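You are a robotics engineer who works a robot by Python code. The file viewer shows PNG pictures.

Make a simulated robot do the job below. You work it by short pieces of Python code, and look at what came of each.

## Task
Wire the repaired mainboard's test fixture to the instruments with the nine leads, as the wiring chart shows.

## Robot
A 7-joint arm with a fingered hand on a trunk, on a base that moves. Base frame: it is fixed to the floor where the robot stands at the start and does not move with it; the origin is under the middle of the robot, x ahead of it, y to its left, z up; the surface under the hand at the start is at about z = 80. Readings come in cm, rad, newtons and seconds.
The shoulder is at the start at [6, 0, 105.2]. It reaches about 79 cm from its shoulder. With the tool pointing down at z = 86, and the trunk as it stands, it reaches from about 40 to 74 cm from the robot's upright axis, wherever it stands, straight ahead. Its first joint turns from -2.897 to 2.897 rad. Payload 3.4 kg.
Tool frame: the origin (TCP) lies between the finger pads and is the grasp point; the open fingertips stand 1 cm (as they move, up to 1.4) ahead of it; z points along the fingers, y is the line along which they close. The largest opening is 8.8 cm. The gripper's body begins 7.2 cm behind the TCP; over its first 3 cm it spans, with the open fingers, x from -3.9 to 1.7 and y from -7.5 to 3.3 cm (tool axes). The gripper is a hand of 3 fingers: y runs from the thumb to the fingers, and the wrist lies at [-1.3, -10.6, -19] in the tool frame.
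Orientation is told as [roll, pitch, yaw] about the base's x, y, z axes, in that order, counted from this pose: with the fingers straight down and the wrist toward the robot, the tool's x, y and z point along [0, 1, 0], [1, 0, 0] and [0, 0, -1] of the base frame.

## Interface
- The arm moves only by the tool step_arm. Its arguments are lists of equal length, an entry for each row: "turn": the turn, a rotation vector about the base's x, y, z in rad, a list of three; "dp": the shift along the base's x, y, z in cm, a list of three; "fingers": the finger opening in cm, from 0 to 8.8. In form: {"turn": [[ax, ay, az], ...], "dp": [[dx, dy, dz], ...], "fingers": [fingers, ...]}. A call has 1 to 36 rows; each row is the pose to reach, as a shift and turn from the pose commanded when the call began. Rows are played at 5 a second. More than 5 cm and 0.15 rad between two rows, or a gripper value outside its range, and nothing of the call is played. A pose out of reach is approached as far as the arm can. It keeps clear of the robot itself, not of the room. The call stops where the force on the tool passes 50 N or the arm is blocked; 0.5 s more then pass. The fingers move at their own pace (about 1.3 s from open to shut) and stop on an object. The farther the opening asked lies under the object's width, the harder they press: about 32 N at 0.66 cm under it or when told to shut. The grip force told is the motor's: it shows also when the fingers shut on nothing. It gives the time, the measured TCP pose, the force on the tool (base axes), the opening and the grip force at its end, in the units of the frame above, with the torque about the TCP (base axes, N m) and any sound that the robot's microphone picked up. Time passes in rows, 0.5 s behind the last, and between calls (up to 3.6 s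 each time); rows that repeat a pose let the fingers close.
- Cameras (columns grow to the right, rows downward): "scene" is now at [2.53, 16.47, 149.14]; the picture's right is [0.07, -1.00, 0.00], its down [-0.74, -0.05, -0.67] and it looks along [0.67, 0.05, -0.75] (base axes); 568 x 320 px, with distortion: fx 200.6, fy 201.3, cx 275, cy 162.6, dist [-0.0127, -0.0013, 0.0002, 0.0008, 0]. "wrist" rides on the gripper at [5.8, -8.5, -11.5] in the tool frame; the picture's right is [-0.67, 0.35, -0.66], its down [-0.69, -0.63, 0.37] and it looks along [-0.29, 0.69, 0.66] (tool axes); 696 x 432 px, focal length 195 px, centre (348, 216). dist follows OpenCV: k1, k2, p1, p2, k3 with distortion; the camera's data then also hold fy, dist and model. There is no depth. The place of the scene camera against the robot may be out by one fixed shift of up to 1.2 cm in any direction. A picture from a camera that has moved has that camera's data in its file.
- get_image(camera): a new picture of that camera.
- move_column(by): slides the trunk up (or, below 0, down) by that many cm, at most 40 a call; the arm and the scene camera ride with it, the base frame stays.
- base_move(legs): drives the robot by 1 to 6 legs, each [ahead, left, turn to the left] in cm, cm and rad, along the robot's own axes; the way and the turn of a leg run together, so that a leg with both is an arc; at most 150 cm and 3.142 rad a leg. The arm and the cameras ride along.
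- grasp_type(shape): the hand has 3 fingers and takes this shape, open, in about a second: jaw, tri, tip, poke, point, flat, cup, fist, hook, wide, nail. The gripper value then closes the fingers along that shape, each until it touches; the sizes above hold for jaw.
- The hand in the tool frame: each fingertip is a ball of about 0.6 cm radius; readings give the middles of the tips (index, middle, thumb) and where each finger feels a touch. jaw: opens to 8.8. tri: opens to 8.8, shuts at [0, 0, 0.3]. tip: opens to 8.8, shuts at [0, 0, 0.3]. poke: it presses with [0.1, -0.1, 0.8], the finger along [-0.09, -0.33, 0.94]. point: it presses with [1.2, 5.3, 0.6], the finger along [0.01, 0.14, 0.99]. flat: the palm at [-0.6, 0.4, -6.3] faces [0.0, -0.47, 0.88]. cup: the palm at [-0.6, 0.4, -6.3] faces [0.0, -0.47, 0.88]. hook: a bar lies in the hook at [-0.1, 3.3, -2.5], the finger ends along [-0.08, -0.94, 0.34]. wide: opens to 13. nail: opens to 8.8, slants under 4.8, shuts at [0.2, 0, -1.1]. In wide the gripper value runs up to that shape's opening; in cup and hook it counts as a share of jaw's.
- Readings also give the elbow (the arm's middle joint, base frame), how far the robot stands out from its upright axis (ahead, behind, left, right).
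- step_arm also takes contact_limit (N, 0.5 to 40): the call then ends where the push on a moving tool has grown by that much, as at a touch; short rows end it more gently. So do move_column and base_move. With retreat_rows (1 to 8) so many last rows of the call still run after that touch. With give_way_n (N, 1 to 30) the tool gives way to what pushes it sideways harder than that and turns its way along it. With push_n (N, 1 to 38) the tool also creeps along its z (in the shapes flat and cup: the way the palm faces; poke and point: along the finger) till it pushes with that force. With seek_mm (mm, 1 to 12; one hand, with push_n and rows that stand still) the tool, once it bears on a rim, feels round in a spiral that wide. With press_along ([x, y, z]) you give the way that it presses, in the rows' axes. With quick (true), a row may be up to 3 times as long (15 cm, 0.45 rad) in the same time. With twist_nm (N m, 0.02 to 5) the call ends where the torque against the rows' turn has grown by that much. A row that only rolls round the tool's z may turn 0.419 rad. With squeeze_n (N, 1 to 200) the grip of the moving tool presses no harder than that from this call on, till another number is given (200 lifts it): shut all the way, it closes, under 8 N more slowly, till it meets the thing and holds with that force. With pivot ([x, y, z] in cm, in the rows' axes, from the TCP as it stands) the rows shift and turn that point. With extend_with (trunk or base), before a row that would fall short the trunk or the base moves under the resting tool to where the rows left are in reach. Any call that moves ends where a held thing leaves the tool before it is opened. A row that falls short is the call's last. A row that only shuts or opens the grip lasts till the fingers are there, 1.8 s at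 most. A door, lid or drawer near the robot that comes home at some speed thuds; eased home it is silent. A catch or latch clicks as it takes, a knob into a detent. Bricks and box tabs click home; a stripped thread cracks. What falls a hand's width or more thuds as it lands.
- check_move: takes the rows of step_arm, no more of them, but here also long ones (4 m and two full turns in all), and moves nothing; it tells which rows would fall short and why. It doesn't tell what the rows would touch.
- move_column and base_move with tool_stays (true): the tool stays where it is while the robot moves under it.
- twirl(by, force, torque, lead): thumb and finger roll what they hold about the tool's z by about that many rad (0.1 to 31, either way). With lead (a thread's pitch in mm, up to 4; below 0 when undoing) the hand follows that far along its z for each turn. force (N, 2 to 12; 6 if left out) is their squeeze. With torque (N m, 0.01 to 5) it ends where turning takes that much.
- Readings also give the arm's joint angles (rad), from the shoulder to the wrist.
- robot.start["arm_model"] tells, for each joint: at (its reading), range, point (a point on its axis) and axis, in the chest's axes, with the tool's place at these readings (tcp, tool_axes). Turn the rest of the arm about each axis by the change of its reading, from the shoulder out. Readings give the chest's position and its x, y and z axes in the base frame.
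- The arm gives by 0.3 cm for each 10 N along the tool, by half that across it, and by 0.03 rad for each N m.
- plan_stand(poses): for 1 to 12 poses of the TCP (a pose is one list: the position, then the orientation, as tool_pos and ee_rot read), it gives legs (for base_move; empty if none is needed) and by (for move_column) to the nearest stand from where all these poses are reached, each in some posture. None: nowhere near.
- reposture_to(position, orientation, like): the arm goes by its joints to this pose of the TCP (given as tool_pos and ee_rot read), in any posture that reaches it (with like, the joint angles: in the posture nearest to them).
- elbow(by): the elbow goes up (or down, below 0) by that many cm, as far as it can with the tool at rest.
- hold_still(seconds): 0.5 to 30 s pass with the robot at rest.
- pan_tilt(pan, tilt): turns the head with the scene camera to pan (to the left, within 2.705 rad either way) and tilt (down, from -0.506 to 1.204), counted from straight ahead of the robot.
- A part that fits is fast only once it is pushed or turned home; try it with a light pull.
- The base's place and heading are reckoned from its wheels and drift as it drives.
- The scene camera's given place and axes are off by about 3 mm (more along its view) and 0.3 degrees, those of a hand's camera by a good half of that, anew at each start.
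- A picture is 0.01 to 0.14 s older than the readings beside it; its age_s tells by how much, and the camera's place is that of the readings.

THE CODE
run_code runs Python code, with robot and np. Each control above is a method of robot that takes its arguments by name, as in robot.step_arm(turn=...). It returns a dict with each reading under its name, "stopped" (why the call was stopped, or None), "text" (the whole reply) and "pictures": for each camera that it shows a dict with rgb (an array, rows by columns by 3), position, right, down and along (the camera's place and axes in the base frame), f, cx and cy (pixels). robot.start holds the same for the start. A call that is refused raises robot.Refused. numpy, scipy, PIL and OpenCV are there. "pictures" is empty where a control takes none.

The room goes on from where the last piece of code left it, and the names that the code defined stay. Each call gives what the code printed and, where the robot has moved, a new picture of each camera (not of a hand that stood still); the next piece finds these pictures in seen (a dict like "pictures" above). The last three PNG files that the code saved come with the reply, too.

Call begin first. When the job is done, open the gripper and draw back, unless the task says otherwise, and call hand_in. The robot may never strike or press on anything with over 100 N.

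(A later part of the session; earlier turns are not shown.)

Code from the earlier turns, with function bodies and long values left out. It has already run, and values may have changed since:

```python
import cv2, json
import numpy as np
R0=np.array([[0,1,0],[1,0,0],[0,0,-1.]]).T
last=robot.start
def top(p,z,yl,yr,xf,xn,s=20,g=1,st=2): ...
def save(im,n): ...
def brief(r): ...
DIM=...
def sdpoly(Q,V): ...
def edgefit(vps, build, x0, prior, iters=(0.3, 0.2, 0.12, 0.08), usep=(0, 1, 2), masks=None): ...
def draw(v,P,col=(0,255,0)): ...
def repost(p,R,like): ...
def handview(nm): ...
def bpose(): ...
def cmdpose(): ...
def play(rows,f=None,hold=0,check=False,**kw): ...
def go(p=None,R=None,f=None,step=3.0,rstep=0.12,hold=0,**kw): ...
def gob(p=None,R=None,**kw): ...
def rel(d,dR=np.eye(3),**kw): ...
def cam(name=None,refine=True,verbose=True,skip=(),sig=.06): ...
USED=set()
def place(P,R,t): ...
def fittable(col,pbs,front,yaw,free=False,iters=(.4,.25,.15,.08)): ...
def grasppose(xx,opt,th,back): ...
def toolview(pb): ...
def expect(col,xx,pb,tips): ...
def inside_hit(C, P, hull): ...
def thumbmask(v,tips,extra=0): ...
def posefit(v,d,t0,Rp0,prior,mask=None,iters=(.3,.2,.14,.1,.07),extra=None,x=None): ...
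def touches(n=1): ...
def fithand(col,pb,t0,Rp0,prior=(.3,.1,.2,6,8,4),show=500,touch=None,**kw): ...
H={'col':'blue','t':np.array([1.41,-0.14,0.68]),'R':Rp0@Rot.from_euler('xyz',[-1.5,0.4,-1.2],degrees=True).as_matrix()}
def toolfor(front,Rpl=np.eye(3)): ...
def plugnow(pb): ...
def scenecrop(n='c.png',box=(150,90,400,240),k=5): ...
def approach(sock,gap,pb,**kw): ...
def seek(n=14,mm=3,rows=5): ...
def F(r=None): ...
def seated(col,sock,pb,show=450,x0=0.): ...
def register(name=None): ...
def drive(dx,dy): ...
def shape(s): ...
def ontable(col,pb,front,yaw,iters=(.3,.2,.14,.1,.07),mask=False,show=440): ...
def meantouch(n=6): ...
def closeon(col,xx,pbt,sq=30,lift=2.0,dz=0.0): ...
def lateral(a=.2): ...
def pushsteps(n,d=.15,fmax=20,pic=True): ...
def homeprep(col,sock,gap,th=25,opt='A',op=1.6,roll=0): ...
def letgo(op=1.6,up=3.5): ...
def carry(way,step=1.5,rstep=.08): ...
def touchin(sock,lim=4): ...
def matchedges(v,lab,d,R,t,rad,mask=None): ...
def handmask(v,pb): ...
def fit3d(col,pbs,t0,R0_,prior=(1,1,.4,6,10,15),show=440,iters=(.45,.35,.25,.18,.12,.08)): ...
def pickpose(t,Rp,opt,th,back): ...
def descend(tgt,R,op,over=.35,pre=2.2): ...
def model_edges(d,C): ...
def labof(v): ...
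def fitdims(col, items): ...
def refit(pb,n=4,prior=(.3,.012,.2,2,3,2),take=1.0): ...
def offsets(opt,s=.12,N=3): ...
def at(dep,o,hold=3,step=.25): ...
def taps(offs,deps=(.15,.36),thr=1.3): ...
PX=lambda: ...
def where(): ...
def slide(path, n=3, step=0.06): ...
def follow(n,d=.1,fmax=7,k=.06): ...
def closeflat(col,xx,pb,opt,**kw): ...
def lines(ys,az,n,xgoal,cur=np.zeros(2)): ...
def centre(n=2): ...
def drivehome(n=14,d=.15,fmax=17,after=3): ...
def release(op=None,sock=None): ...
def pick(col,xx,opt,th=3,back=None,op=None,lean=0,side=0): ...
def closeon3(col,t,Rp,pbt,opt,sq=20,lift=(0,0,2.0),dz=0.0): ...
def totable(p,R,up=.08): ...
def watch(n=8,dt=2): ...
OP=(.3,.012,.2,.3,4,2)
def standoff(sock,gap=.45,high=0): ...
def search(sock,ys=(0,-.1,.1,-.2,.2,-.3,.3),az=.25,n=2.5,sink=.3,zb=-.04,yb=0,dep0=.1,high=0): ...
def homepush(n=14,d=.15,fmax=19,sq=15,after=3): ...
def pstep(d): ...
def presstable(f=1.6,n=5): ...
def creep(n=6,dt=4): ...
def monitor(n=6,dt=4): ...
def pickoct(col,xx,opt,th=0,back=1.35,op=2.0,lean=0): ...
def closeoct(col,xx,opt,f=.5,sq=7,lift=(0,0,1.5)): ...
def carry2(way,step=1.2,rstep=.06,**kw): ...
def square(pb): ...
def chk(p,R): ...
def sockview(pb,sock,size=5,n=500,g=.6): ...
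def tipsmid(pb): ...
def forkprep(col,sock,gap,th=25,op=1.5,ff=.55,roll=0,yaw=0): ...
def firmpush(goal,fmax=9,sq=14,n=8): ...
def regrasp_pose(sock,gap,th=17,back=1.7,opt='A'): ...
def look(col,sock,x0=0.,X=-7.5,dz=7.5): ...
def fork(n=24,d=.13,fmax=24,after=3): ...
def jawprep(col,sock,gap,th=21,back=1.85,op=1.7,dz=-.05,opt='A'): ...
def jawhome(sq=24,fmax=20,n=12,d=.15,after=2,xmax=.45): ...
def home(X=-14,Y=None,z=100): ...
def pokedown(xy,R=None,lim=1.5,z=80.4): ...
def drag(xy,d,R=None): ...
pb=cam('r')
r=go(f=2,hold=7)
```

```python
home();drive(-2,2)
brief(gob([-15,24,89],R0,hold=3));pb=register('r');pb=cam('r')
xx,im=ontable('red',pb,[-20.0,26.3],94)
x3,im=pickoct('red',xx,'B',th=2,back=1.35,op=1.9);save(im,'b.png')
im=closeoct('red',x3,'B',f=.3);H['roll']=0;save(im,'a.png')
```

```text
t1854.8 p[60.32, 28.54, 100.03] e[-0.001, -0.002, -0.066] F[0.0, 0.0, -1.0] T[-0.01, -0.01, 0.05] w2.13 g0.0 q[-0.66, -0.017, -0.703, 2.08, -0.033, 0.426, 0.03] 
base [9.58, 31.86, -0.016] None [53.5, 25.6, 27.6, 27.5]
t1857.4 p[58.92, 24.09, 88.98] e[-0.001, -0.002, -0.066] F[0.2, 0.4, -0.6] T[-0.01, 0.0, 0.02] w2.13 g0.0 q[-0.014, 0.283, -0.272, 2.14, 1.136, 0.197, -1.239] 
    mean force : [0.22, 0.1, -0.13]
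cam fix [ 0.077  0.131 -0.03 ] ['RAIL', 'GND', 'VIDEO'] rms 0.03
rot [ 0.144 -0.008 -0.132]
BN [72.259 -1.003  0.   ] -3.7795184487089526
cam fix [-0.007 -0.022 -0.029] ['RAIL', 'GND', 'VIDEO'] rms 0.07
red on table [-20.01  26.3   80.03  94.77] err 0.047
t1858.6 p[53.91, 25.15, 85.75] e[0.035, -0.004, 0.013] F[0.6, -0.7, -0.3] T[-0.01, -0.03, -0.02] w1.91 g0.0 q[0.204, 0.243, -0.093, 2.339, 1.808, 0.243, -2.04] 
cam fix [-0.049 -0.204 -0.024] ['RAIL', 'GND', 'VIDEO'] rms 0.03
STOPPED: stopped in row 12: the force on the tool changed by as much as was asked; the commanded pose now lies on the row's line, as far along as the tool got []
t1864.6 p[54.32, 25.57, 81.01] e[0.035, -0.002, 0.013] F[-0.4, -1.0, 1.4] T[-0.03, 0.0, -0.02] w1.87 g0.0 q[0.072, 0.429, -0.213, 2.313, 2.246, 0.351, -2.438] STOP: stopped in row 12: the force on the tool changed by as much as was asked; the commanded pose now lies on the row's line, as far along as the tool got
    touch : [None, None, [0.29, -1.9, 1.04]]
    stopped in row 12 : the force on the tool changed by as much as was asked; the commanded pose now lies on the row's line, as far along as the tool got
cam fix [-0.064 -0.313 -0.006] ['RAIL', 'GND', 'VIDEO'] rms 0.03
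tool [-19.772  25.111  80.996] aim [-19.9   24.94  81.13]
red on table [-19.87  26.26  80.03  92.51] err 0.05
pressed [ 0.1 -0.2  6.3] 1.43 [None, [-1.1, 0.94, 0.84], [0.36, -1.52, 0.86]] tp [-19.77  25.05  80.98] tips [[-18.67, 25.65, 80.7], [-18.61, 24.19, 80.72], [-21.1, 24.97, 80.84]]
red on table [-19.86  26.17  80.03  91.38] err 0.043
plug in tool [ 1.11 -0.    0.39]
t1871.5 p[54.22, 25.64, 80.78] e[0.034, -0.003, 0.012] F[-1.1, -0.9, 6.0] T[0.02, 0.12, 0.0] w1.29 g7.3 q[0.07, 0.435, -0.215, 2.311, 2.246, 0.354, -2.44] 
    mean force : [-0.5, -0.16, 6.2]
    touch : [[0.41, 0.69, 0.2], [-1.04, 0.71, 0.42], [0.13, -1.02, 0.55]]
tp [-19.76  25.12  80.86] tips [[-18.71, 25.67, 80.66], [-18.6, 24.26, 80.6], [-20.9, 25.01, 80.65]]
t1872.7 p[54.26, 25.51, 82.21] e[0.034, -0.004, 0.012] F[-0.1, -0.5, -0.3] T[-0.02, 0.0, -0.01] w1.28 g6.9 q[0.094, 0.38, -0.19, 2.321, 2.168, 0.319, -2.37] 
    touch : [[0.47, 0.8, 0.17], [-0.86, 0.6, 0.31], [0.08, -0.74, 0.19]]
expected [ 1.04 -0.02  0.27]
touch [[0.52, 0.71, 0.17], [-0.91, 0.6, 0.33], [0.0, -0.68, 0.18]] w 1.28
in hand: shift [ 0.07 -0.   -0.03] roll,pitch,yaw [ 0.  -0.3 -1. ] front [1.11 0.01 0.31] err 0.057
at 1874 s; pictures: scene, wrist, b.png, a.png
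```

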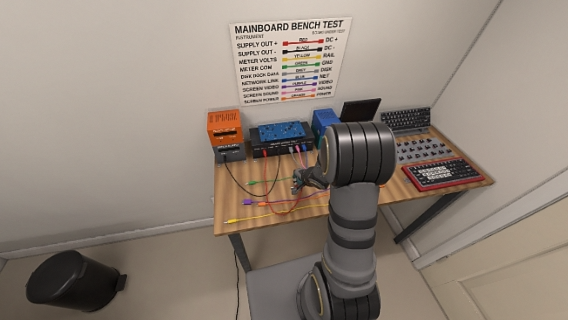

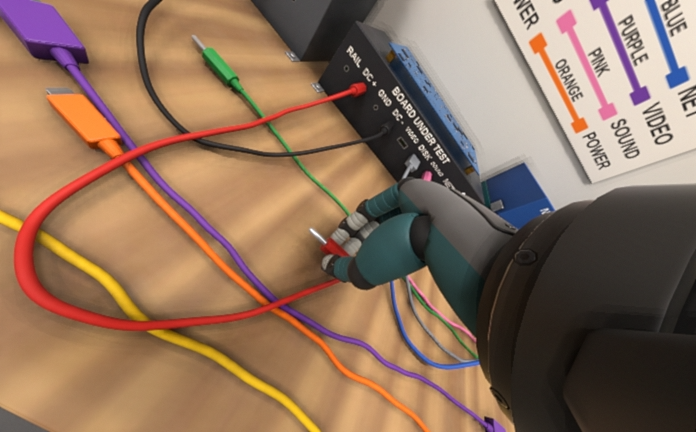

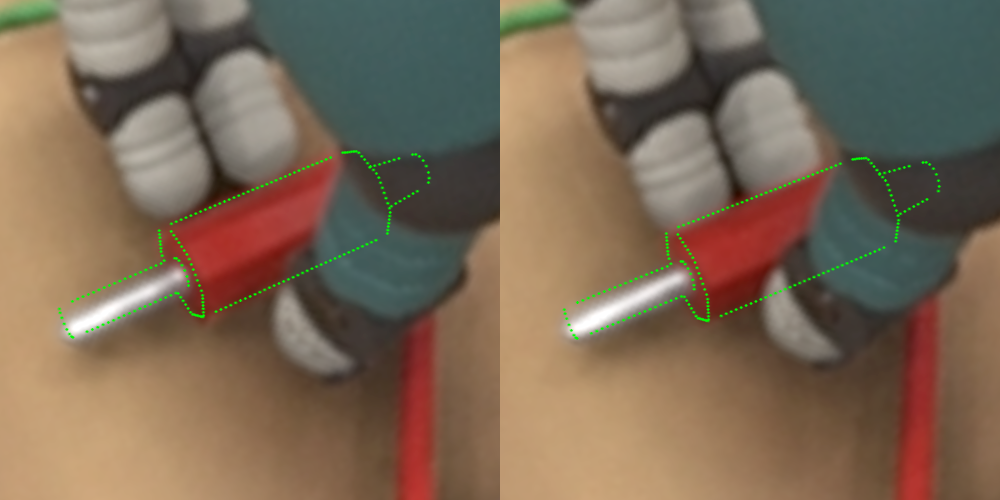

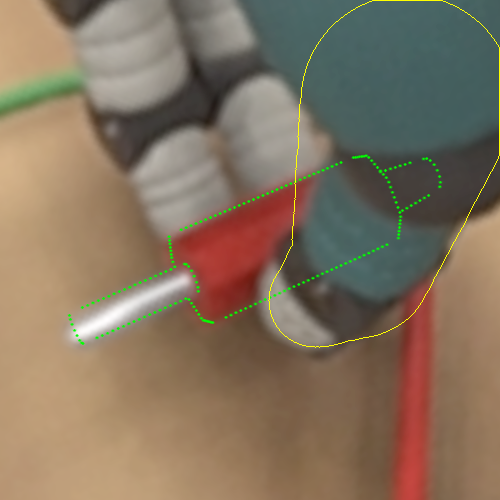

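```python
H['roll']=10
ok=carry2([(-17,26,88,90,0),(-13,28,92,85,0),(-12,30,92,45,0,3),(-9,32.4,89.5,0,0,10)],contact_limit=4)
im=refit(None,3,prior=OP);save(im,'a.png');pb=cam('r');print(plugnow(pb));scenecrop(box=(190,100,360,230),k=5)
```

```text
(-17, 26, 88, 90, 0) F [-0.2 -0.5 -0.6] w 1.28 6.7 q [0.164, 0.253, -0.113, 2.211, 1.337, 0.23, -1.529]
(-13, 28, 92, 85, 0) F [-0.3 -0.3  0.1] w 1.28 7.3 q [-0.232, 0.26, -0.428, 2.056, 0.738, 0.258, -0.731]
(-12, 30, 92, 45, 0, 3) F [ 0.5 -0.3  0. ] w 1.1 7.0 q [-1.073, 0.665, -1.208, 1.936, 0.394, 0.501, 0.571]
(-9, 32.4, 89.5, 0, 0, 10) F [-0.4 -0.5 -0.9] w 1.24 7.4 q [-0.901, 1.07, -1.21, 1.449, 0.543, 1.138, 1.353]
touch [[0.41, 0.7, 0.27], [-0.9, 0.6, 0.33], [-0.03, -0.6, 0.17]] w 1.24
in hand: shift [-0.05 -0.   -0.13] roll,pitch,yaw [0.  0.8 1.3] front [1.05 0.07 0.44] err 0.045
(array([-9.337, 32.423, 89.293]), array([10.082,  0.707,  1.245]))
at 1889 s; pictures: scene, wrist, a.png, c.png
```

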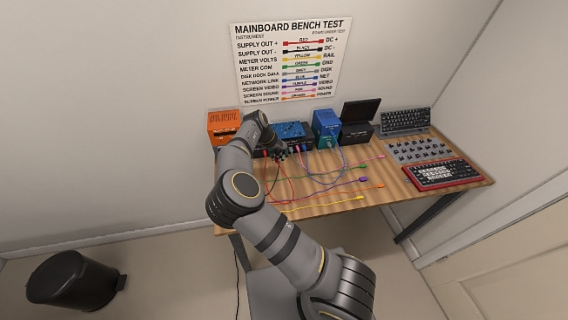

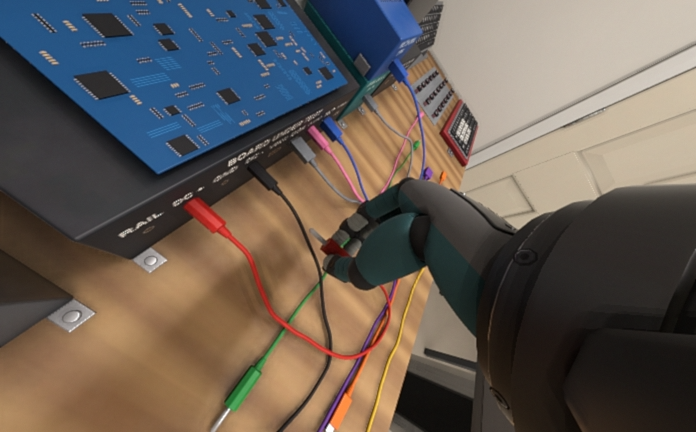

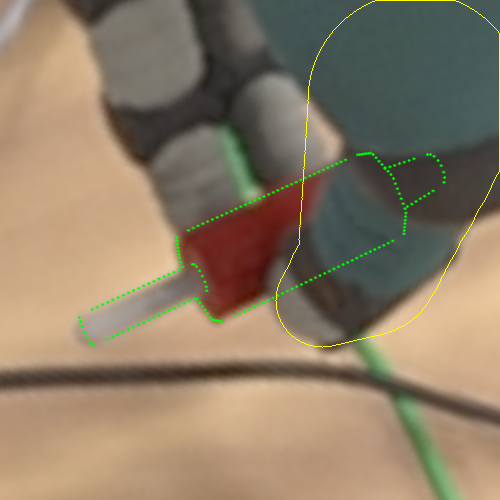

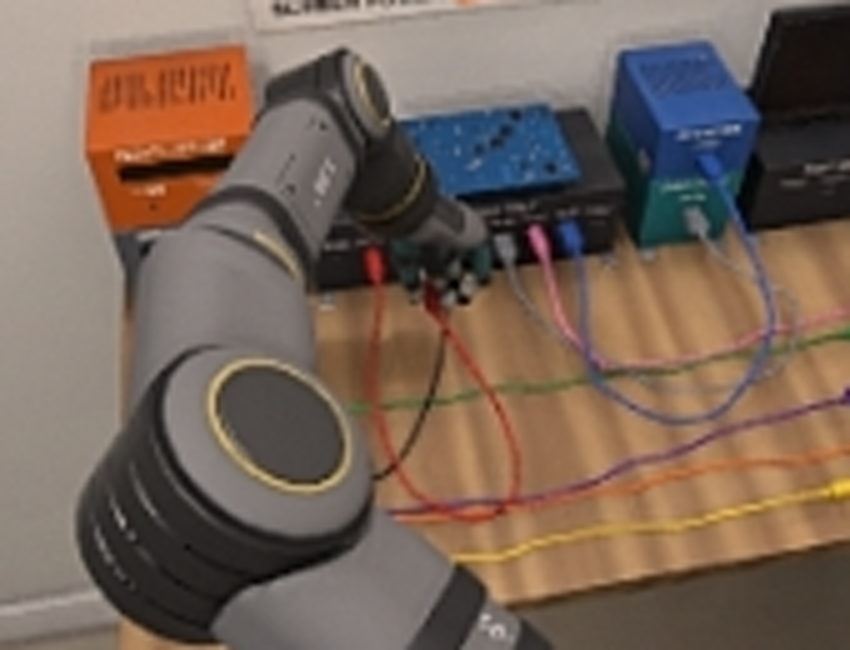

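```python
ok=carry2([(-11.5,32.4,87,0,0,10)],contact_limit=4);go(hold=2)
pb=cam('r');print(plugnow(pb))
ok=search('GND',high=2.0);print(ok)
print(where(),F());scenecrop(box=(190,100,360,230),k=5)
```

```text
(-11.5, 32.4, 87, 0, 0, 10) F [-0.6  0.5 -0.6] w 1.23 6.4 q [-0.997, 1.08, -1.223, 1.604, 0.581, 1.051, 1.367]
cam fix [-0.025 -0.332  0.069] ['RAIL', 'GND'] rms 0.02
(array([-11.671,  32.168,  86.919]), array([ 9.775,  0.004, -0.202]))
cam fix [-0.001 -0.226  0.051] ['RAIL', 'GND'] rms 0.01
move [ 9.65  0.24 -2.38]
standoff (array([-1.935, 32.697, 84.605]), array([10.146, -0.033,  0.33 ])) F [-0.   0.4  0.7] [[0.44, 0.59, 0.29], [-0.95, 0.58, 0.14], [-0.06, -0.67, 0.21]]
first [-1.6  32.67 84.57] [-4.9   0.5   0.65]
0 [-1.61 32.68 84.46] [-2.3  0.6  0.5] 0.99 [[0.49, 0.61, 0.29], [-1.06, 0.52, 0.31], [0.09, -0.72, 0.15]] 
-0.1 [-1.61 32.59 84.57] [-2.3  0.9 -0.4] 0.95 [[0.51, 0.52, 0.24], [-0.93, 0.49, 0.26], [-0.03, -0.8, 0.35]] 
0.1 [-1.48 32.74 84.46] [-0.4 -0.  -0.3] 1.04 [[0.5, 0.72, 0.26], [-0.85, 0.61, 0.29], [0.03, -0.66, 0.31]] 
-0.2 [-1.36 32.47 84.58] [-1.7  2.1  3. ] 0.93 [[0.49, 0.57, 0.37], [-0.65, 2.53, -0.23], [0.02, -0.67, 0.32]] 
0.2 [-1.37 32.83 84.58] [-2.8 -0.6  0.9] 0.95 [[0.53, 0.77, 0.38], [-0.51, 2.72, -0.37], [-0.15, -0.65, 0.32]] 
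-0.3 [-1.29 32.64 84.56] [-3.8  2.3  2.2] 0.94 [[0.46, 0.6, 0.43], [-0.53, 2.49, -0.3], [-0.05, -0.78, 0.31]] 
True
[-1.288 32.635 84.558] [-3.8  2.3  2.2]
at 1930 s; pictures: scene, wrist, c.png
```

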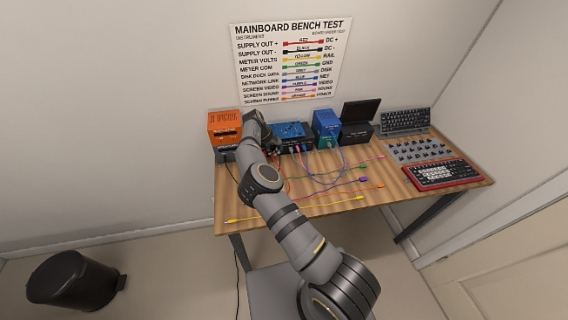

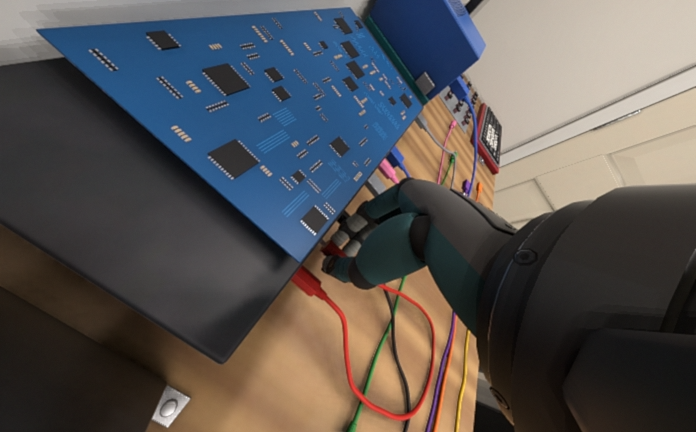

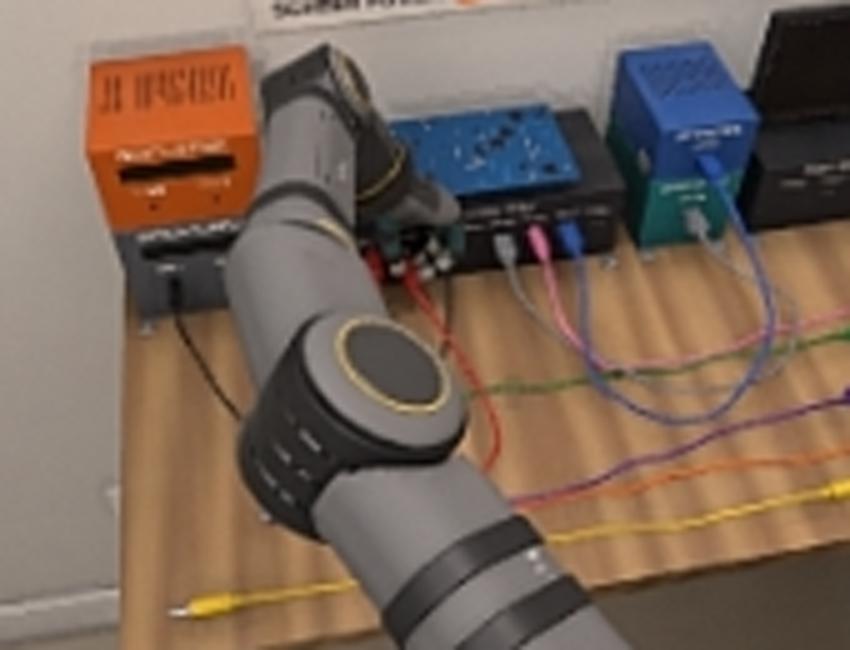

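```python
r=rel([-1.2,0,0],step=.2,hold=2);print(F(),r.get('touch'))
rel([-.5,0,2],step=.5);H['roll']=0
ok=carry2([(-11.5,32.4,87,0,0,0)],contact_limit=4);go(hold=2)
im=refit(None,4,prior=(.4,.012,.3,.3,6,4));im=refit(None,4,prior=OP);save(im,'a.png')
pb=cam('r');print(plugnow(pb))
```

```text
[-0.1  0.1  0.4] [[0.55, 0.57, 0.4], [-0.91, 0.66, 0.38], [-0.1, -0.71, 0.32]]
(-11.5, 32.4, 87, 0, 0, 0) F [-0.1 -0.2  0. ] w 1.07 6.7 q [-1.03, 1.148, -1.215, 1.545, 0.431, 1.077, 1.503]
touch [[0.47, 0.56, 0.33], [-0.89, 0.6, 0.41], [-0.08, -0.75, 0.3]] w 1.07
in hand: shift [-0.01 -0.    0.01] roll,pitch,yaw [ 0.  -0.8 -0.7] front [ 1.04 -0.07  0.42] err 0.051
touch [[0.49, 0.6, 0.32], [-0.94, 0.6, 0.4], [-0.13, -0.68, 0.29]] w 1.07
in hand: shift [-0.03 -0.   -0.07] roll,pitch,yaw [ 0.  -0.4  0.3] front [ 1.01 -0.01  0.49] err 0.041
cam fix [ 0.008 -0.252  0.008] ['RAIL', 'GND'] rms 0.03
(array([-11.516,  32.031,  86.882]), array([ 0.046, -0.98 , -0.34 ]))
at 1943 s; pictures: scene, wrist, a.png
```

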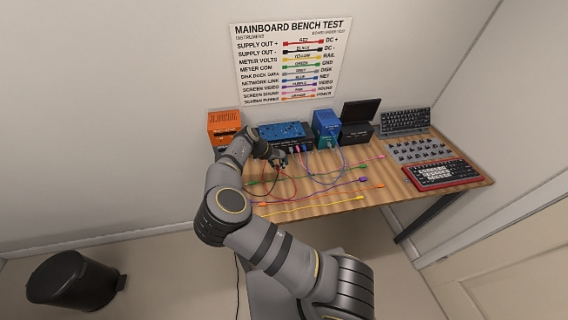

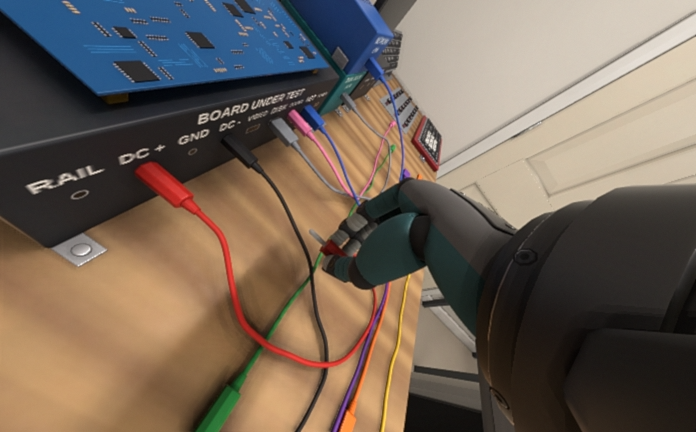

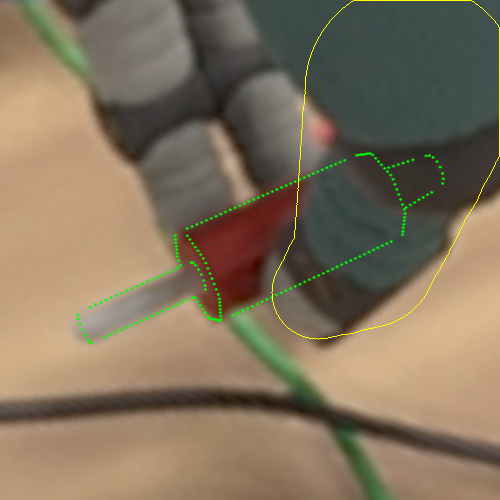

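```python
ok=search('GND',high=2.0,ys=(0,.1,-.1,.2,-.2));print(ok)
print(where(),F(),last.get('touch'))
if ok:
    o=lateral(.15)
```

```text
cam fix [ 0.037 -0.351 -0.039] ['RAIL', 'GND'] rms 0.01
move [ 9.45  0.31 -2.34]
standoff (array([-2.261, 32.796, 84.558]), array([ 0.181, -0.196,  0.141])) F [0.  0.2 0. ] [[0.55, 0.61, 0.28], [-0.94, 0.55, 0.44], [-0.07, -0.58, 0.3]]
first [-1.66 32.62 84.53] [-0.5 -0.1  0. ]
0 [-1.23 32.6  84.57] [-2.4 -0.6 -0.2] 1.08 [[0.56, 0.59, 0.33], [-0.91, 0.61, 0.33], [-0.09, -0.68, 0.34]] 
True
[-1.231 32.6   84.567] [-2.4 -0.6 -0.2] [[0.56, 0.59, 0.33], [-0.91, 0.61, 0.33], [-0.09, -0.68, 0.34]]
Y+,Y-,Z+,Z-,0: [-1.7 -1.2 -0.1] [ 0.8 -0.  -0. ] [-0.1  0.  -0.4] [-2.3  0.   1.1] [-1.2  0.1  0.4]
at 1960 s; pictures: scene, wrist
```

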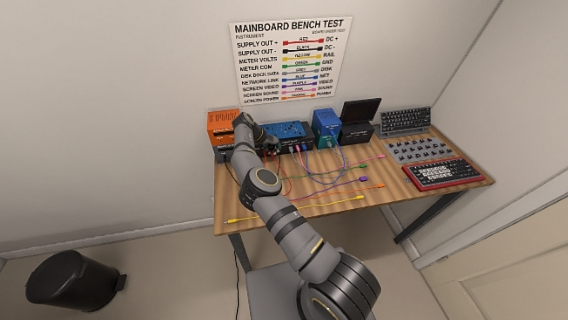

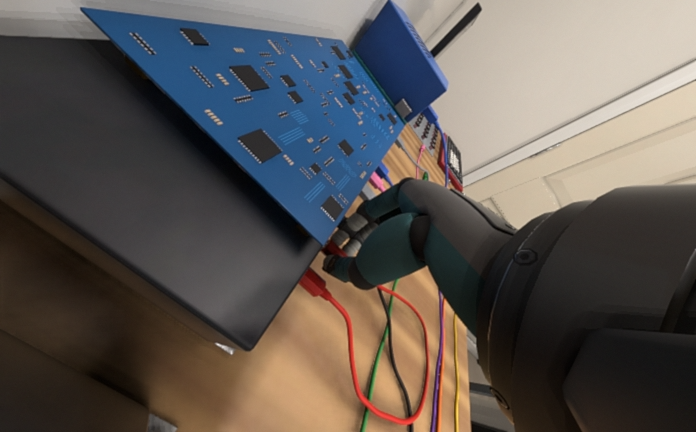

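```python
firmpush(-.8,fmax=7,sq=13)
o=lateral(.2);print(last.get('touch'),where())
```

```text
0 [-1.09 32.75 84.46] [-2.9 -0.3  0.7] [-0.02, 0.01, -0.03] 0.79 13.4 
1 [-1.   32.5  84.55] [-5.2  0.3  1.1] [-0.03, 0.01, -0.05] 0.81 13.1 
2 [-0.81 32.54 84.6 ] [-3.9  0.3  0. ] [-0.04, -0.01, -0.04] 0.81 12.0 
3 [-0.72 32.61 84.61] [-3.4  0.7  1.1] [-0.02, -0.02, -0.01] 0.81 13.4 
eased [-0.3  0.6  1.5] [-0.736 32.702 84.444]
Y+,Y-,Z+,Z-,0: [-0.9 -0.7  0.8] [1.5 1.4 0.6] [ 1.7 -0.  -0.6] [-0.1 -0.6  2.5] [ 0.3 -0.9  1.7]
[[0.52, 0.62, 0.43], [-0.75, 0.53, 0.46], [-0.08, -0.59, 0.42]] [-0.778 32.637 84.606]
at 1969 s; pictures: scene, wrist
```

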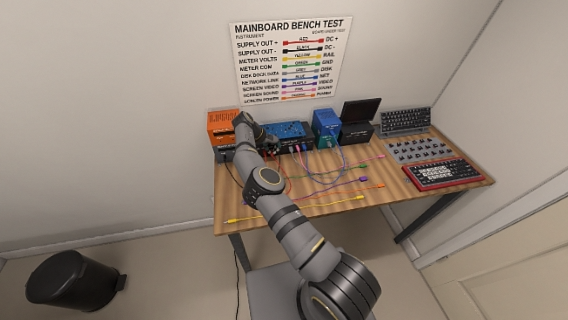

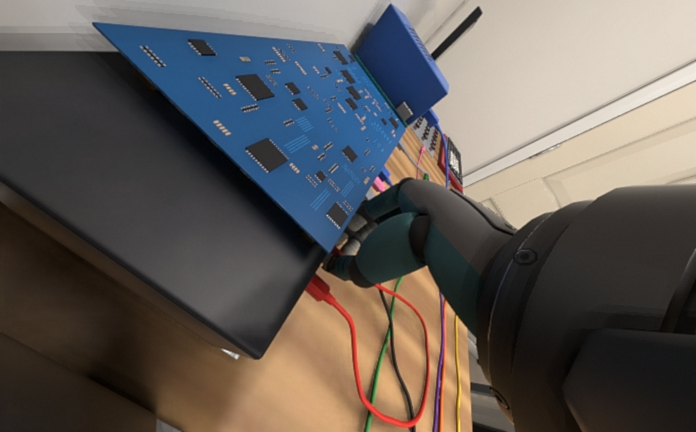

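```python
release(1.6);USED.add('GND')
g,im=look('red','GND',-.85);save(im,'a.png')
ok=jawprep('red','GND',g,th=19,back=1.8,op=1.6)
im=refit(None,3,prior=OP);save(im,'b.png')
```

```text
relaxed [-0.1 -1.   1.8]
open [-0.1  0.6  1.6] [None, [-0.83, 2.8, 0.14], None]
t1973.7 p[71.59, 31.65, 87.95] e[0.024, -0.004, -1.583] F[-1.0, 0.5, 0.9] T[-0.02, -0.02, -0.02] w1.6 g0.0 q[-0.597, 1.328, -1.133, 0.803, 0.435, 1.374, 1.566] 
t1978.4 p[66.44, 24.93, 92.04] e[-0.525, -0.145, -0.069] F[0.4, 0.3, -0.4] T[0.03, -0.02, 0.04] w1.62 g0.1 q[-0.946, 0.742, -1.066, 1.922, -0.126, 0.075, 0.298] 
    mean force : [-0.06, 0.64, 0.29]
cam fix [-0.082 -0.055 -0.024] ['RAIL', 'VIDEO'] rms 0.03
red GND gap 0.8 off [0.03 0.01] turn [ 2.1 -2.7 -0.7] err 0.059
t1981.8 p[70.28, 31.57, 89.7] e[-0.333, -0.006, 1.506] F[0.0, 0.1, 0.5] T[-0.02, -0.02, -0.03] w1.62 g0.0 q[0.892, 1.365, 1.426, 1.274, -0.766, 1.007, -1.461] 
cam fix [-0.014 -0.072 -0.036] ['VIDEO'] rms 0.02
cam fix [ 0.004 -0.157 -0.08 ] ['VIDEO'] rms 0.02
err [-0.01 -0.03 -0.03]
grip 1.0 7.2 [[0.37, 0.62, 0.27], [-0.87, 0.63, 0.4], [0.07, -0.68, 0.31]] [-0.   0.1  1.5]
cam fix [-0.053 -0.121 -0.127] ['VIDEO'] rms 0.02
[-1.719 -0.026  0.734]
touch [[0.45, 0.59, 0.32], [-0.87, 0.63, 0.53], [0.02, -0.7, 0.3]] w 0.99
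in hand: shift [ 0.17 -0.    0.  ] roll,pitch,yaw [ 0.  -3.6  2. ] front [-1.89 -0.09  0.79] err 0.038
at 1992 s; pictures: scene, wrist, a.png, b.png
```

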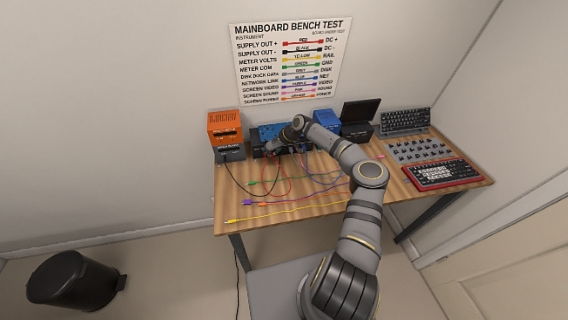

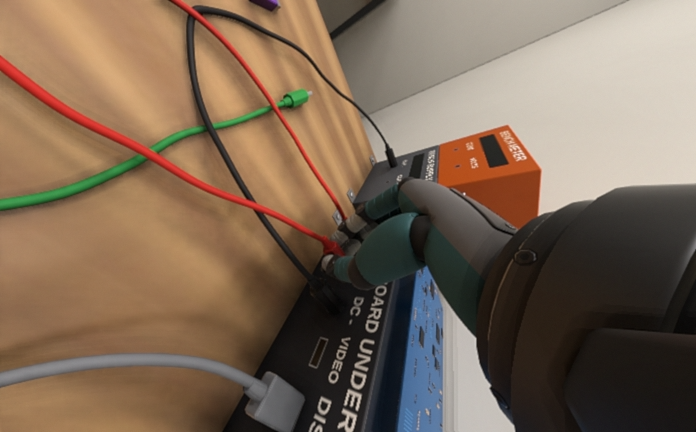

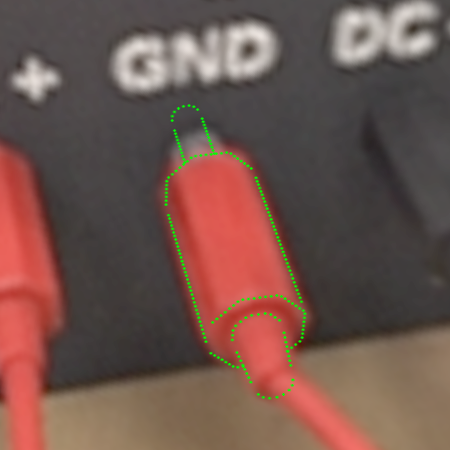

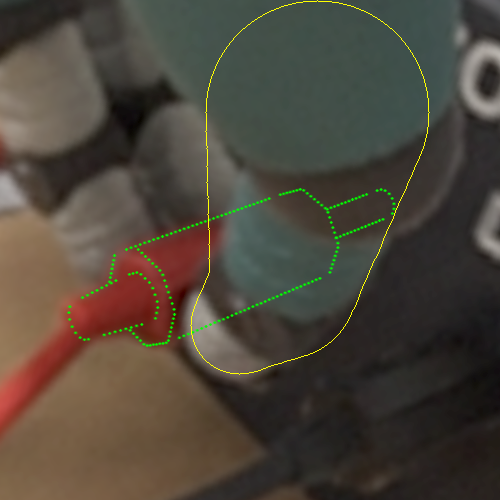

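```python
def pullout():
    r=rel([0,0,0],hold=1,squeeze_n=11)
    r=rel([-.9,0,0],step=.15);print(F(),r['gripper_width'])
    r=rel([-1.0,0,0],step=.3,hold=1,squeeze_n=7);print(F(),r['gripper_width'],r.get('touch'))
    r=rel([-.8,0,2.5],step=.6,hold=1)
    return refit(None,3,prior=OP)
im=pullout();USED.discard('GND');save(im,'a.png')
ok=carry2([(-8,33,92,0,0),(-14,40,102,0,10),(-13,52,101,0,10)],contact_limit=4)
scenecrop(box=(190,100,360,230),k=5)
```

```text
[ 0.7 -0.6  0.6] 0.95
[ 1.  -1.1  0.5] 0.91 [[0.52, 0.65, 0.32], [-0.88, 0.55, 0.51], [-0.02, -0.67, 0.26]]
touch [[0.51, 0.59, 0.29], [-0.89, 0.61, 0.52], [0.0, -0.72, 0.31]] w 0.9
in hand: shift [ 0.02 -0.   -0.05] roll,pitch,yaw [0.  0.5 0.6] front [-1.89 -0.04  0.85] err 0.035
(-8, 33, 92, 0, 0) F [ 0.8  0.8 -0.1] w 0.81 7.1 q [1.089, 1.258, 1.487, 1.607, -0.766, 0.937, -1.257]
(-14, 40, 102, 0, 10) F [-0.3 -0.8  1. ] w 0.85 7.3 q [1.274, 1.0, 1.752, 1.957, -0.735, 0.75, -1.016]
(-13, 52, 101, 0, 10) F [-0.2  0.6 -0.1] w 0.84 6.6 q [0.846, 0.827, 1.541, 1.84, -0.791, 0.585, -0.749]
at 2013 s; pictures: scene, wrist, a.png, c.png
```

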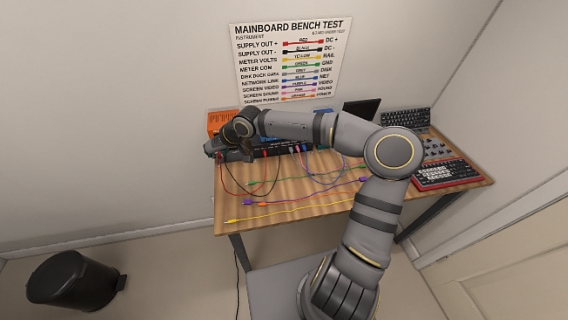

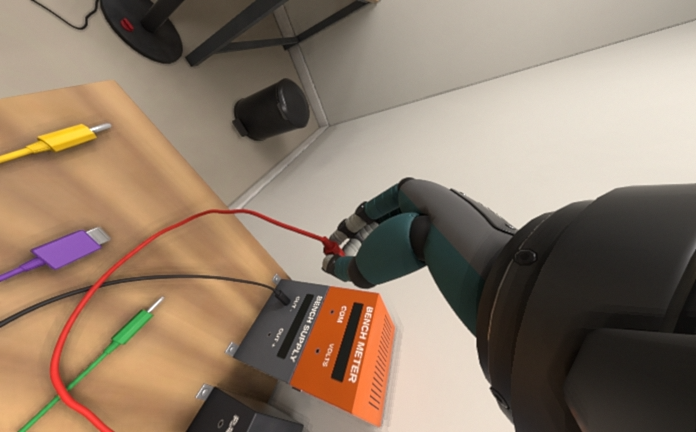

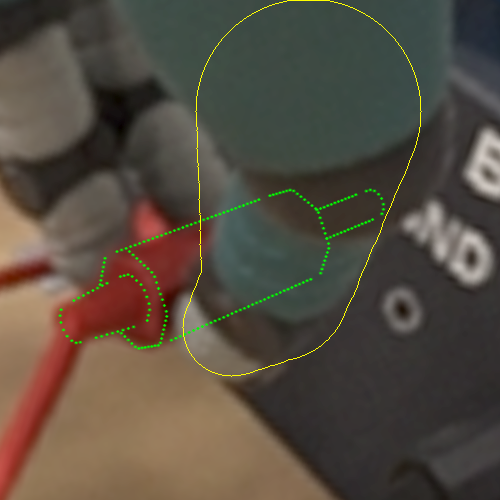

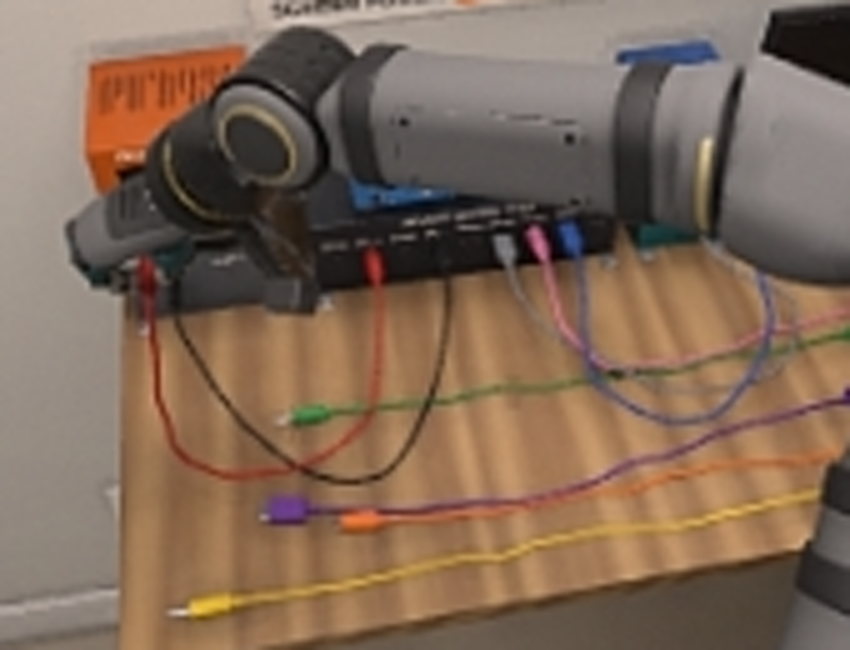

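```python
ok=carry2([(-8,48,91,0,3),(-5.5,47.86,86,0,0)],contact_limit=4)
im=refit(None,3,prior=OP)
ok=search('OUT+',high=.5);print(ok)
im2=refit(None,2,prior=OP);save(np.hstack([im,im2]),'a.png');w=where();print(w,F())
```

```text
(-8, 48, 91, 0, 3) F [-0.2  0.3  0.3] w 0.85 6.6 q [0.737, 1.121, 1.342, 1.641, -0.829, 0.648, -0.955]
(-5.5, 47.86, 86, 0, 0) F [-0.2 -0.7 -0.2] w 0.85 7.3 q [0.627, 1.262, 1.262, 1.461, -0.827, 0.684, -1.049]
touch [[0.48, 0.62, 0.29], [-0.92, 0.58, 0.56], [-0.02, -0.7, 0.3]] w 0.85
in hand: shift [ 0.07 -0.   -0.11] roll,pitch,yaw [-0.   1.3  0.4] front [-1.93 -0.    0.97] err 0.039
cam fix [-0.069 -0.117 -0.183] ['OUT+'] rms 0.03
move [ 3.4  -0.05 -1.41]
standoff (array([-1.973, 48.154, 84.471]), array([0.034, 0.234, 0.214])) F [ 0.1  0.  -0. ] [[0.48, 0.55, 0.33], [-0.93, 0.63, 0.5], [-0.03, -0.67, 0.32]]
first [-1.45 47.84 84.44] [ 0.25  0.45 -0.1 ]
0 [-1.38 47.73 84.53] [-1.5  0.2  0.1] 0.88 [[0.66, 0.47, 0.27], [-0.8, 0.53, 0.56], [0.1, -0.77, 0.26]] 
-0.1 [-1.21 47.76 84.49] [-1.7  1.1 -0.2] 0.84 [[0.51, 0.61, 0.24], [-0.86, 0.58, 0.47], [0.18, -0.68, 0.3]] 
True
touch [[0.52, 0.59, 0.38], [-0.82, 0.6, 0.52], [0.08, -0.67, 0.28]] w 0.85
in hand: shift [-0.16 -0.   -0.09] roll,pitch,yaw [0.  2.1 0.5] front [-1.76  0.02  1.01] err 0.045
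[-1.363 47.823 84.417] [-2.3  0.4  0. ]
at 2040 s; pictures: scene, wrist, a.png
```

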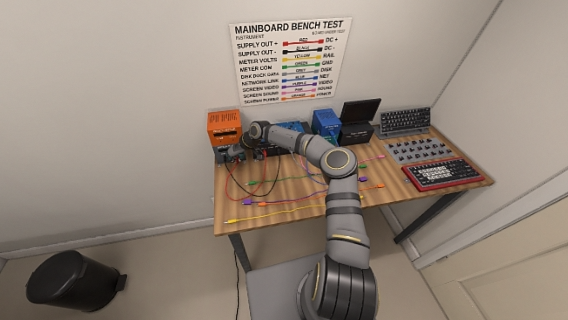

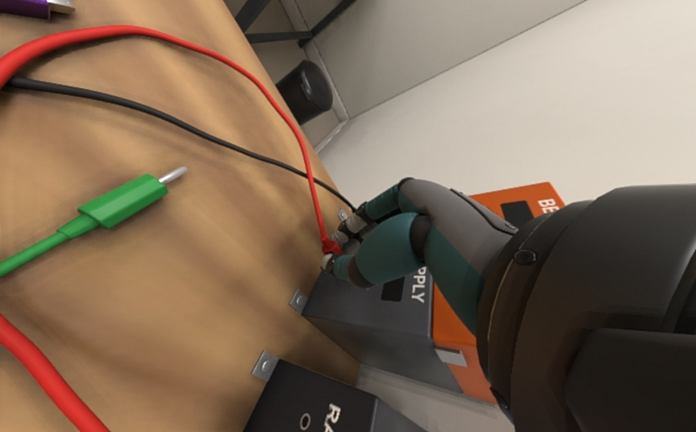

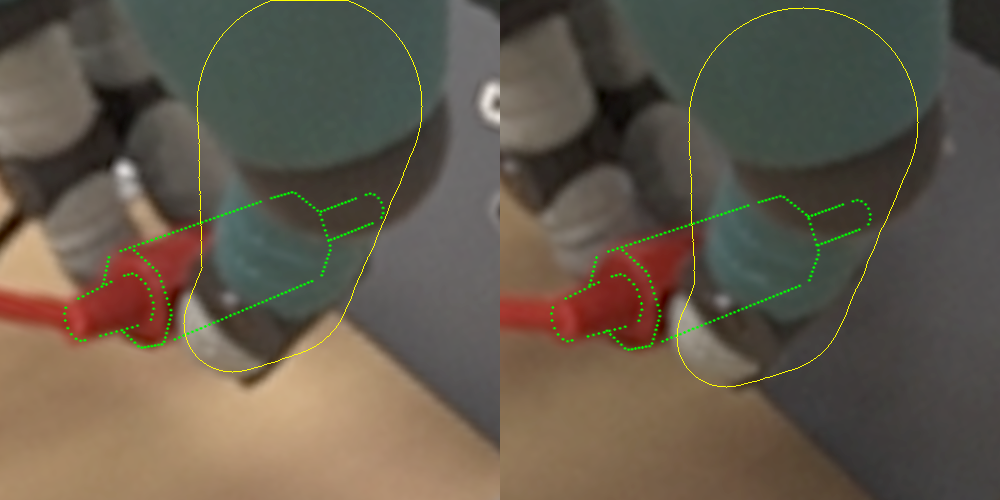

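```python
rel([-.08,0,0],hold=2);print(F());o=lateral(.2);print(where())
r=slide([[0,.2],[0,-.2],[.1,-.2],[.1,.2],[0,0]],n=3.2);print(where().round(2),F())
im2=refit(None,2,prior=OP);print(where());save(im2,'a.png')
```

```text
[-0.8  0.5 -0.1]
Y+,Y-,Z+,Z-,0: [0.1 0.3 0.1] [-0.6  0.1 -0.2] [-1.  -0.4 -0.4] [0.1 0.2 0. ] [-0.   0.1 -0.1]
[-1.551 47.759 84.421]
[-1.31 47.77 84.5 ] [-3.  -0.4  0.2]
touch [[0.52, 0.62, 0.36], [-0.76, 0.6, 0.48], [0.16, -0.61, 0.3]] w 0.83
in hand: shift [-0.03 -0.   -0.15] roll,pitch,yaw [0.  2.7 0.5] front [-1.68  0.07  1.14] err 0.032
[-1.349 47.811 84.33 ]
at 2052 s; pictures: scene, wrist, a.png
```

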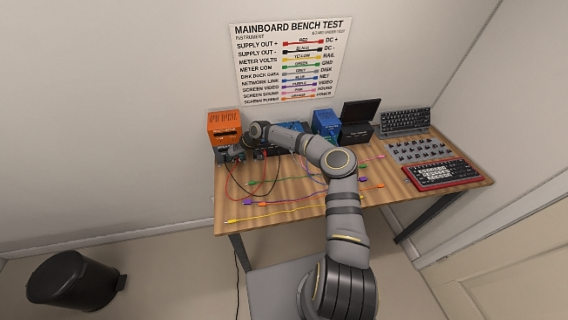

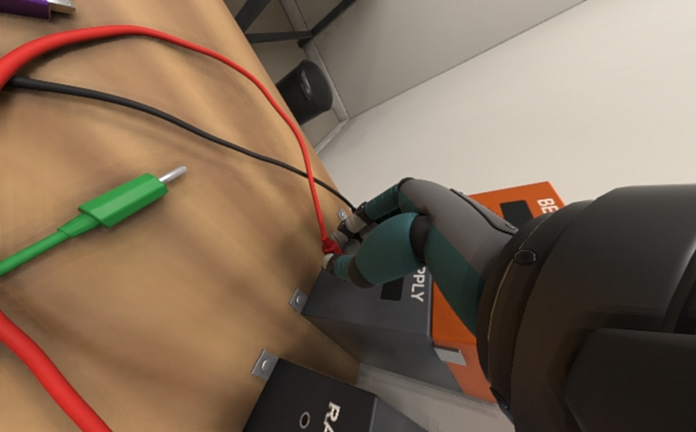

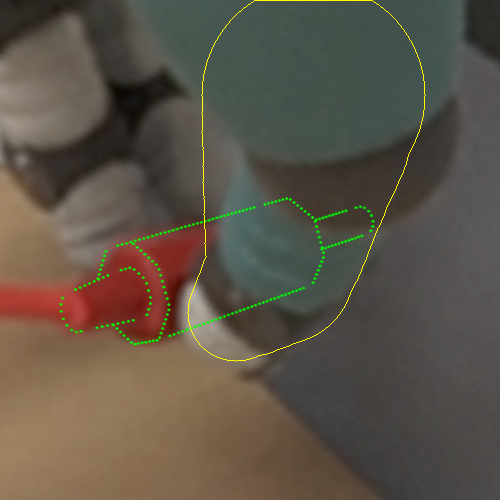

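```python
rel([-.8,0,0],step=.2,hold=2);print(F(),last.get('touch'))
rel([-3,0,.5],step=.8,hold=2)
im=refit(None,4,prior=(.4,.012,.3,.3,6,4));im2=refit(None,4,prior=OP);save(np.hstack([im,im2]),'a.png')
pb=cam('r');print(plugnow(pb))
p=robot.get_image(camera='scene')['pictures']['scene'];save(cv2.resize(p['rgb'][130:185,205:285],None,fx=12,fy=12,interpolation=cv2.INTER_CUBIC),'c.png')
```

```text
[-0.1 -0.  -0.3] [[0.52, 0.57, 0.37], [-0.75, 0.56, 0.41], [0.07, -0.6, 0.25]]
touch [[0.49, 0.63, 0.42], [-0.82, 0.63, 0.52], [-0.0, -0.6, 0.32]] w 0.82
in hand: shift [ 0.06 -0.   -0.08] roll,pitch,yaw [0.  2.7 1.9] front [-1.71  0.1   1.23] err 0.042
touch [[0.52, 0.62, 0.41], [-0.88, 0.62, 0.61], [0.04, -0.72, 0.3]] w 0.76
in hand: shift [ 0.01 -0.   -0.05] roll,pitch,yaw [0.  1.  0.8] front [-1.69  0.1   1.28] err 0.044
cam fix [ 0.056 -0.159 -0.111] ['OUT+'] rms 0.04
(array([-5.141, 47.758, 84.538]), array([0.368, 8.589, 3.803]))
at 2058 s; pictures: scene, wrist, a.png, c.png
```

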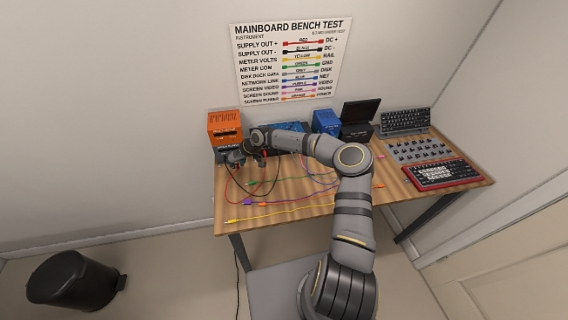

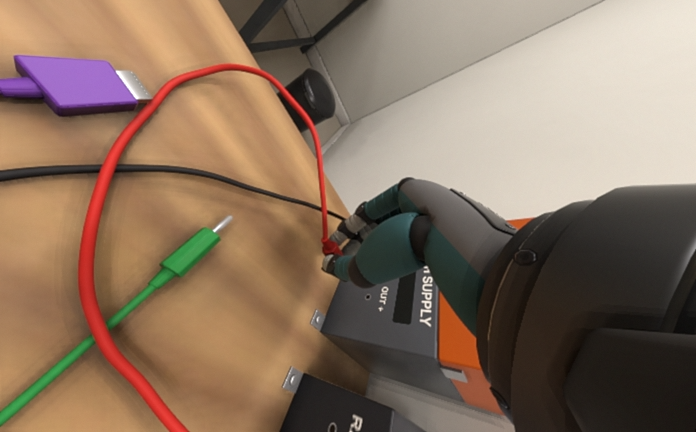

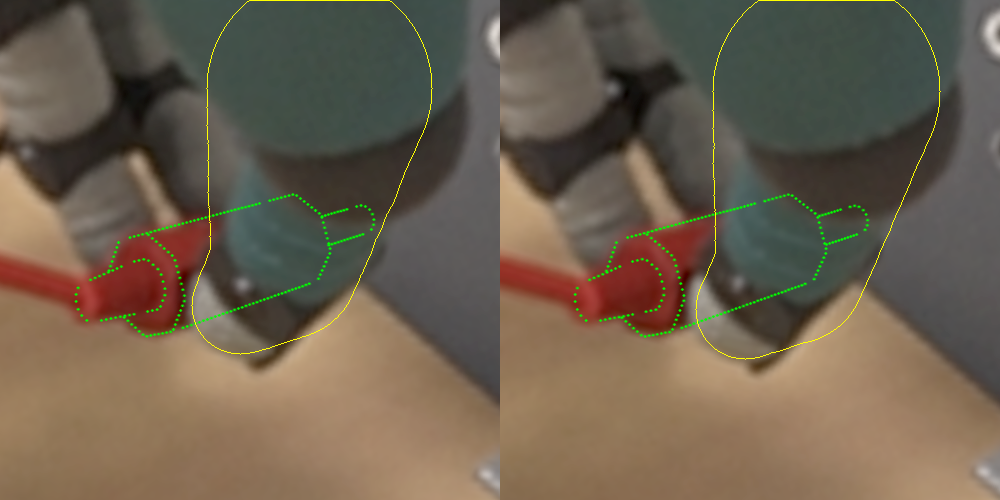

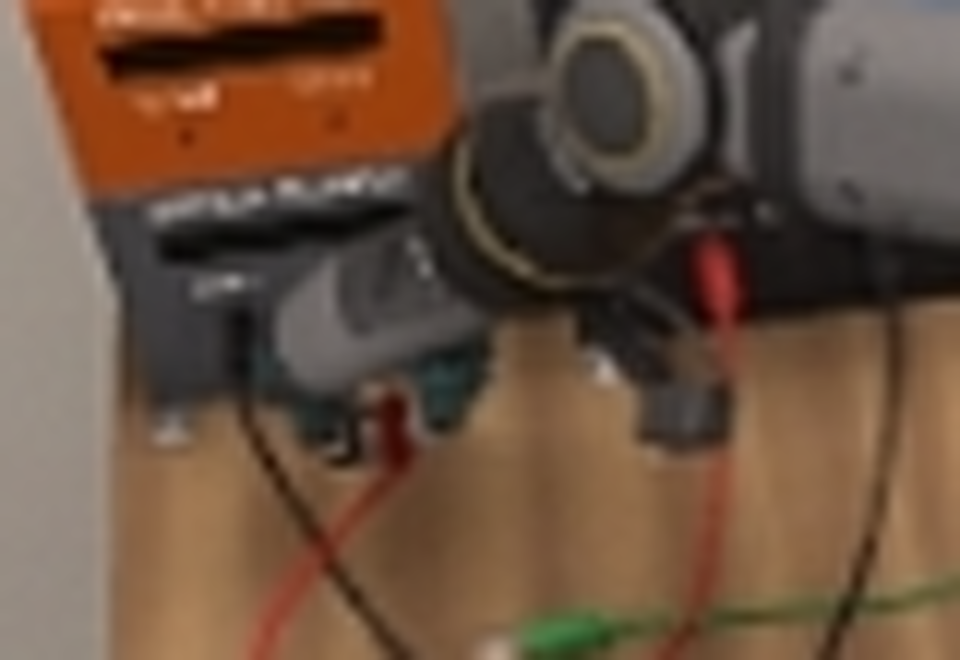

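```python
def taps(sock,offs=((0,0),(0,.2),(0,-.2),(-.2,0),(.2,0),(-.17,.2),(.17,.2),(-.17,-.2),(.17,-.2),(0,.4),(0,-.4)),high=0,dep=.3,thr=1.3,so=True):
    if so and not standoff(sock,high=high):return False
    for o in offs:
        o=np.array(o,float);at(-.25,o,hold=0)
        f=at(dep-.15,o,hold=2,step=.2)
        if f[0]>-thr:f=at(dep,o,hold=3,step=.2)
        w=where();print(o,w.round(2),f.round(1),last['gripper_width'])
        if f[0]>-thr and w[0]>-DIM[H['col']]['nl']+dep-.12:return True
        if f[0]>-thr:
            f=at(dep+.15,o,hold=3,step=.2);w=where();print('  deeper',w.round(2),f.round(1))
            if f[0]>-thr:return True
        at(-.25,o,hold=0)
    return False
ok=taps('OUT+',high=.3);print(ok)
im2=refit(None,2,prior=OP);save(im2,'a.png');print(where(),F())
```

```text
cam fix [-0.061 -0.103 -0.12 ] ['RAIL'] rms 0.02
move [ 3.02  0.19 -0.04]
cam fix [-0.089 -0.161 -0.08 ] ['RAIL'] rms 0.02
standoff (array([-2.177, 47.847, 84.55 ]), array([-0.216, -0.02 ,  0.247])) F [0.2 0.2 0.1] [[0.47, 0.6, 0.39], [-0.91, 0.57, 0.62], [0.13, -0.62, 0.32]]
[0. 0.] [-1.12 48.04 84.67] [-0.4  0.8 -0.1] 0.75
True
touch [[0.56, 0.57, 0.42], [-0.9, 0.61, 0.62], [0.11, -0.74, 0.3]] w 0.75
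in hand: shift [-0.04  0.    0.07] roll,pitch,yaw [ 0.  -0.6  0.8] front [-1.69  0.1   1.19] err 0.042
[-1.17 48.04 84.75] [-0.1  0.6  0.2]
at 2067 s; pictures: scene, wrist, a.png
```

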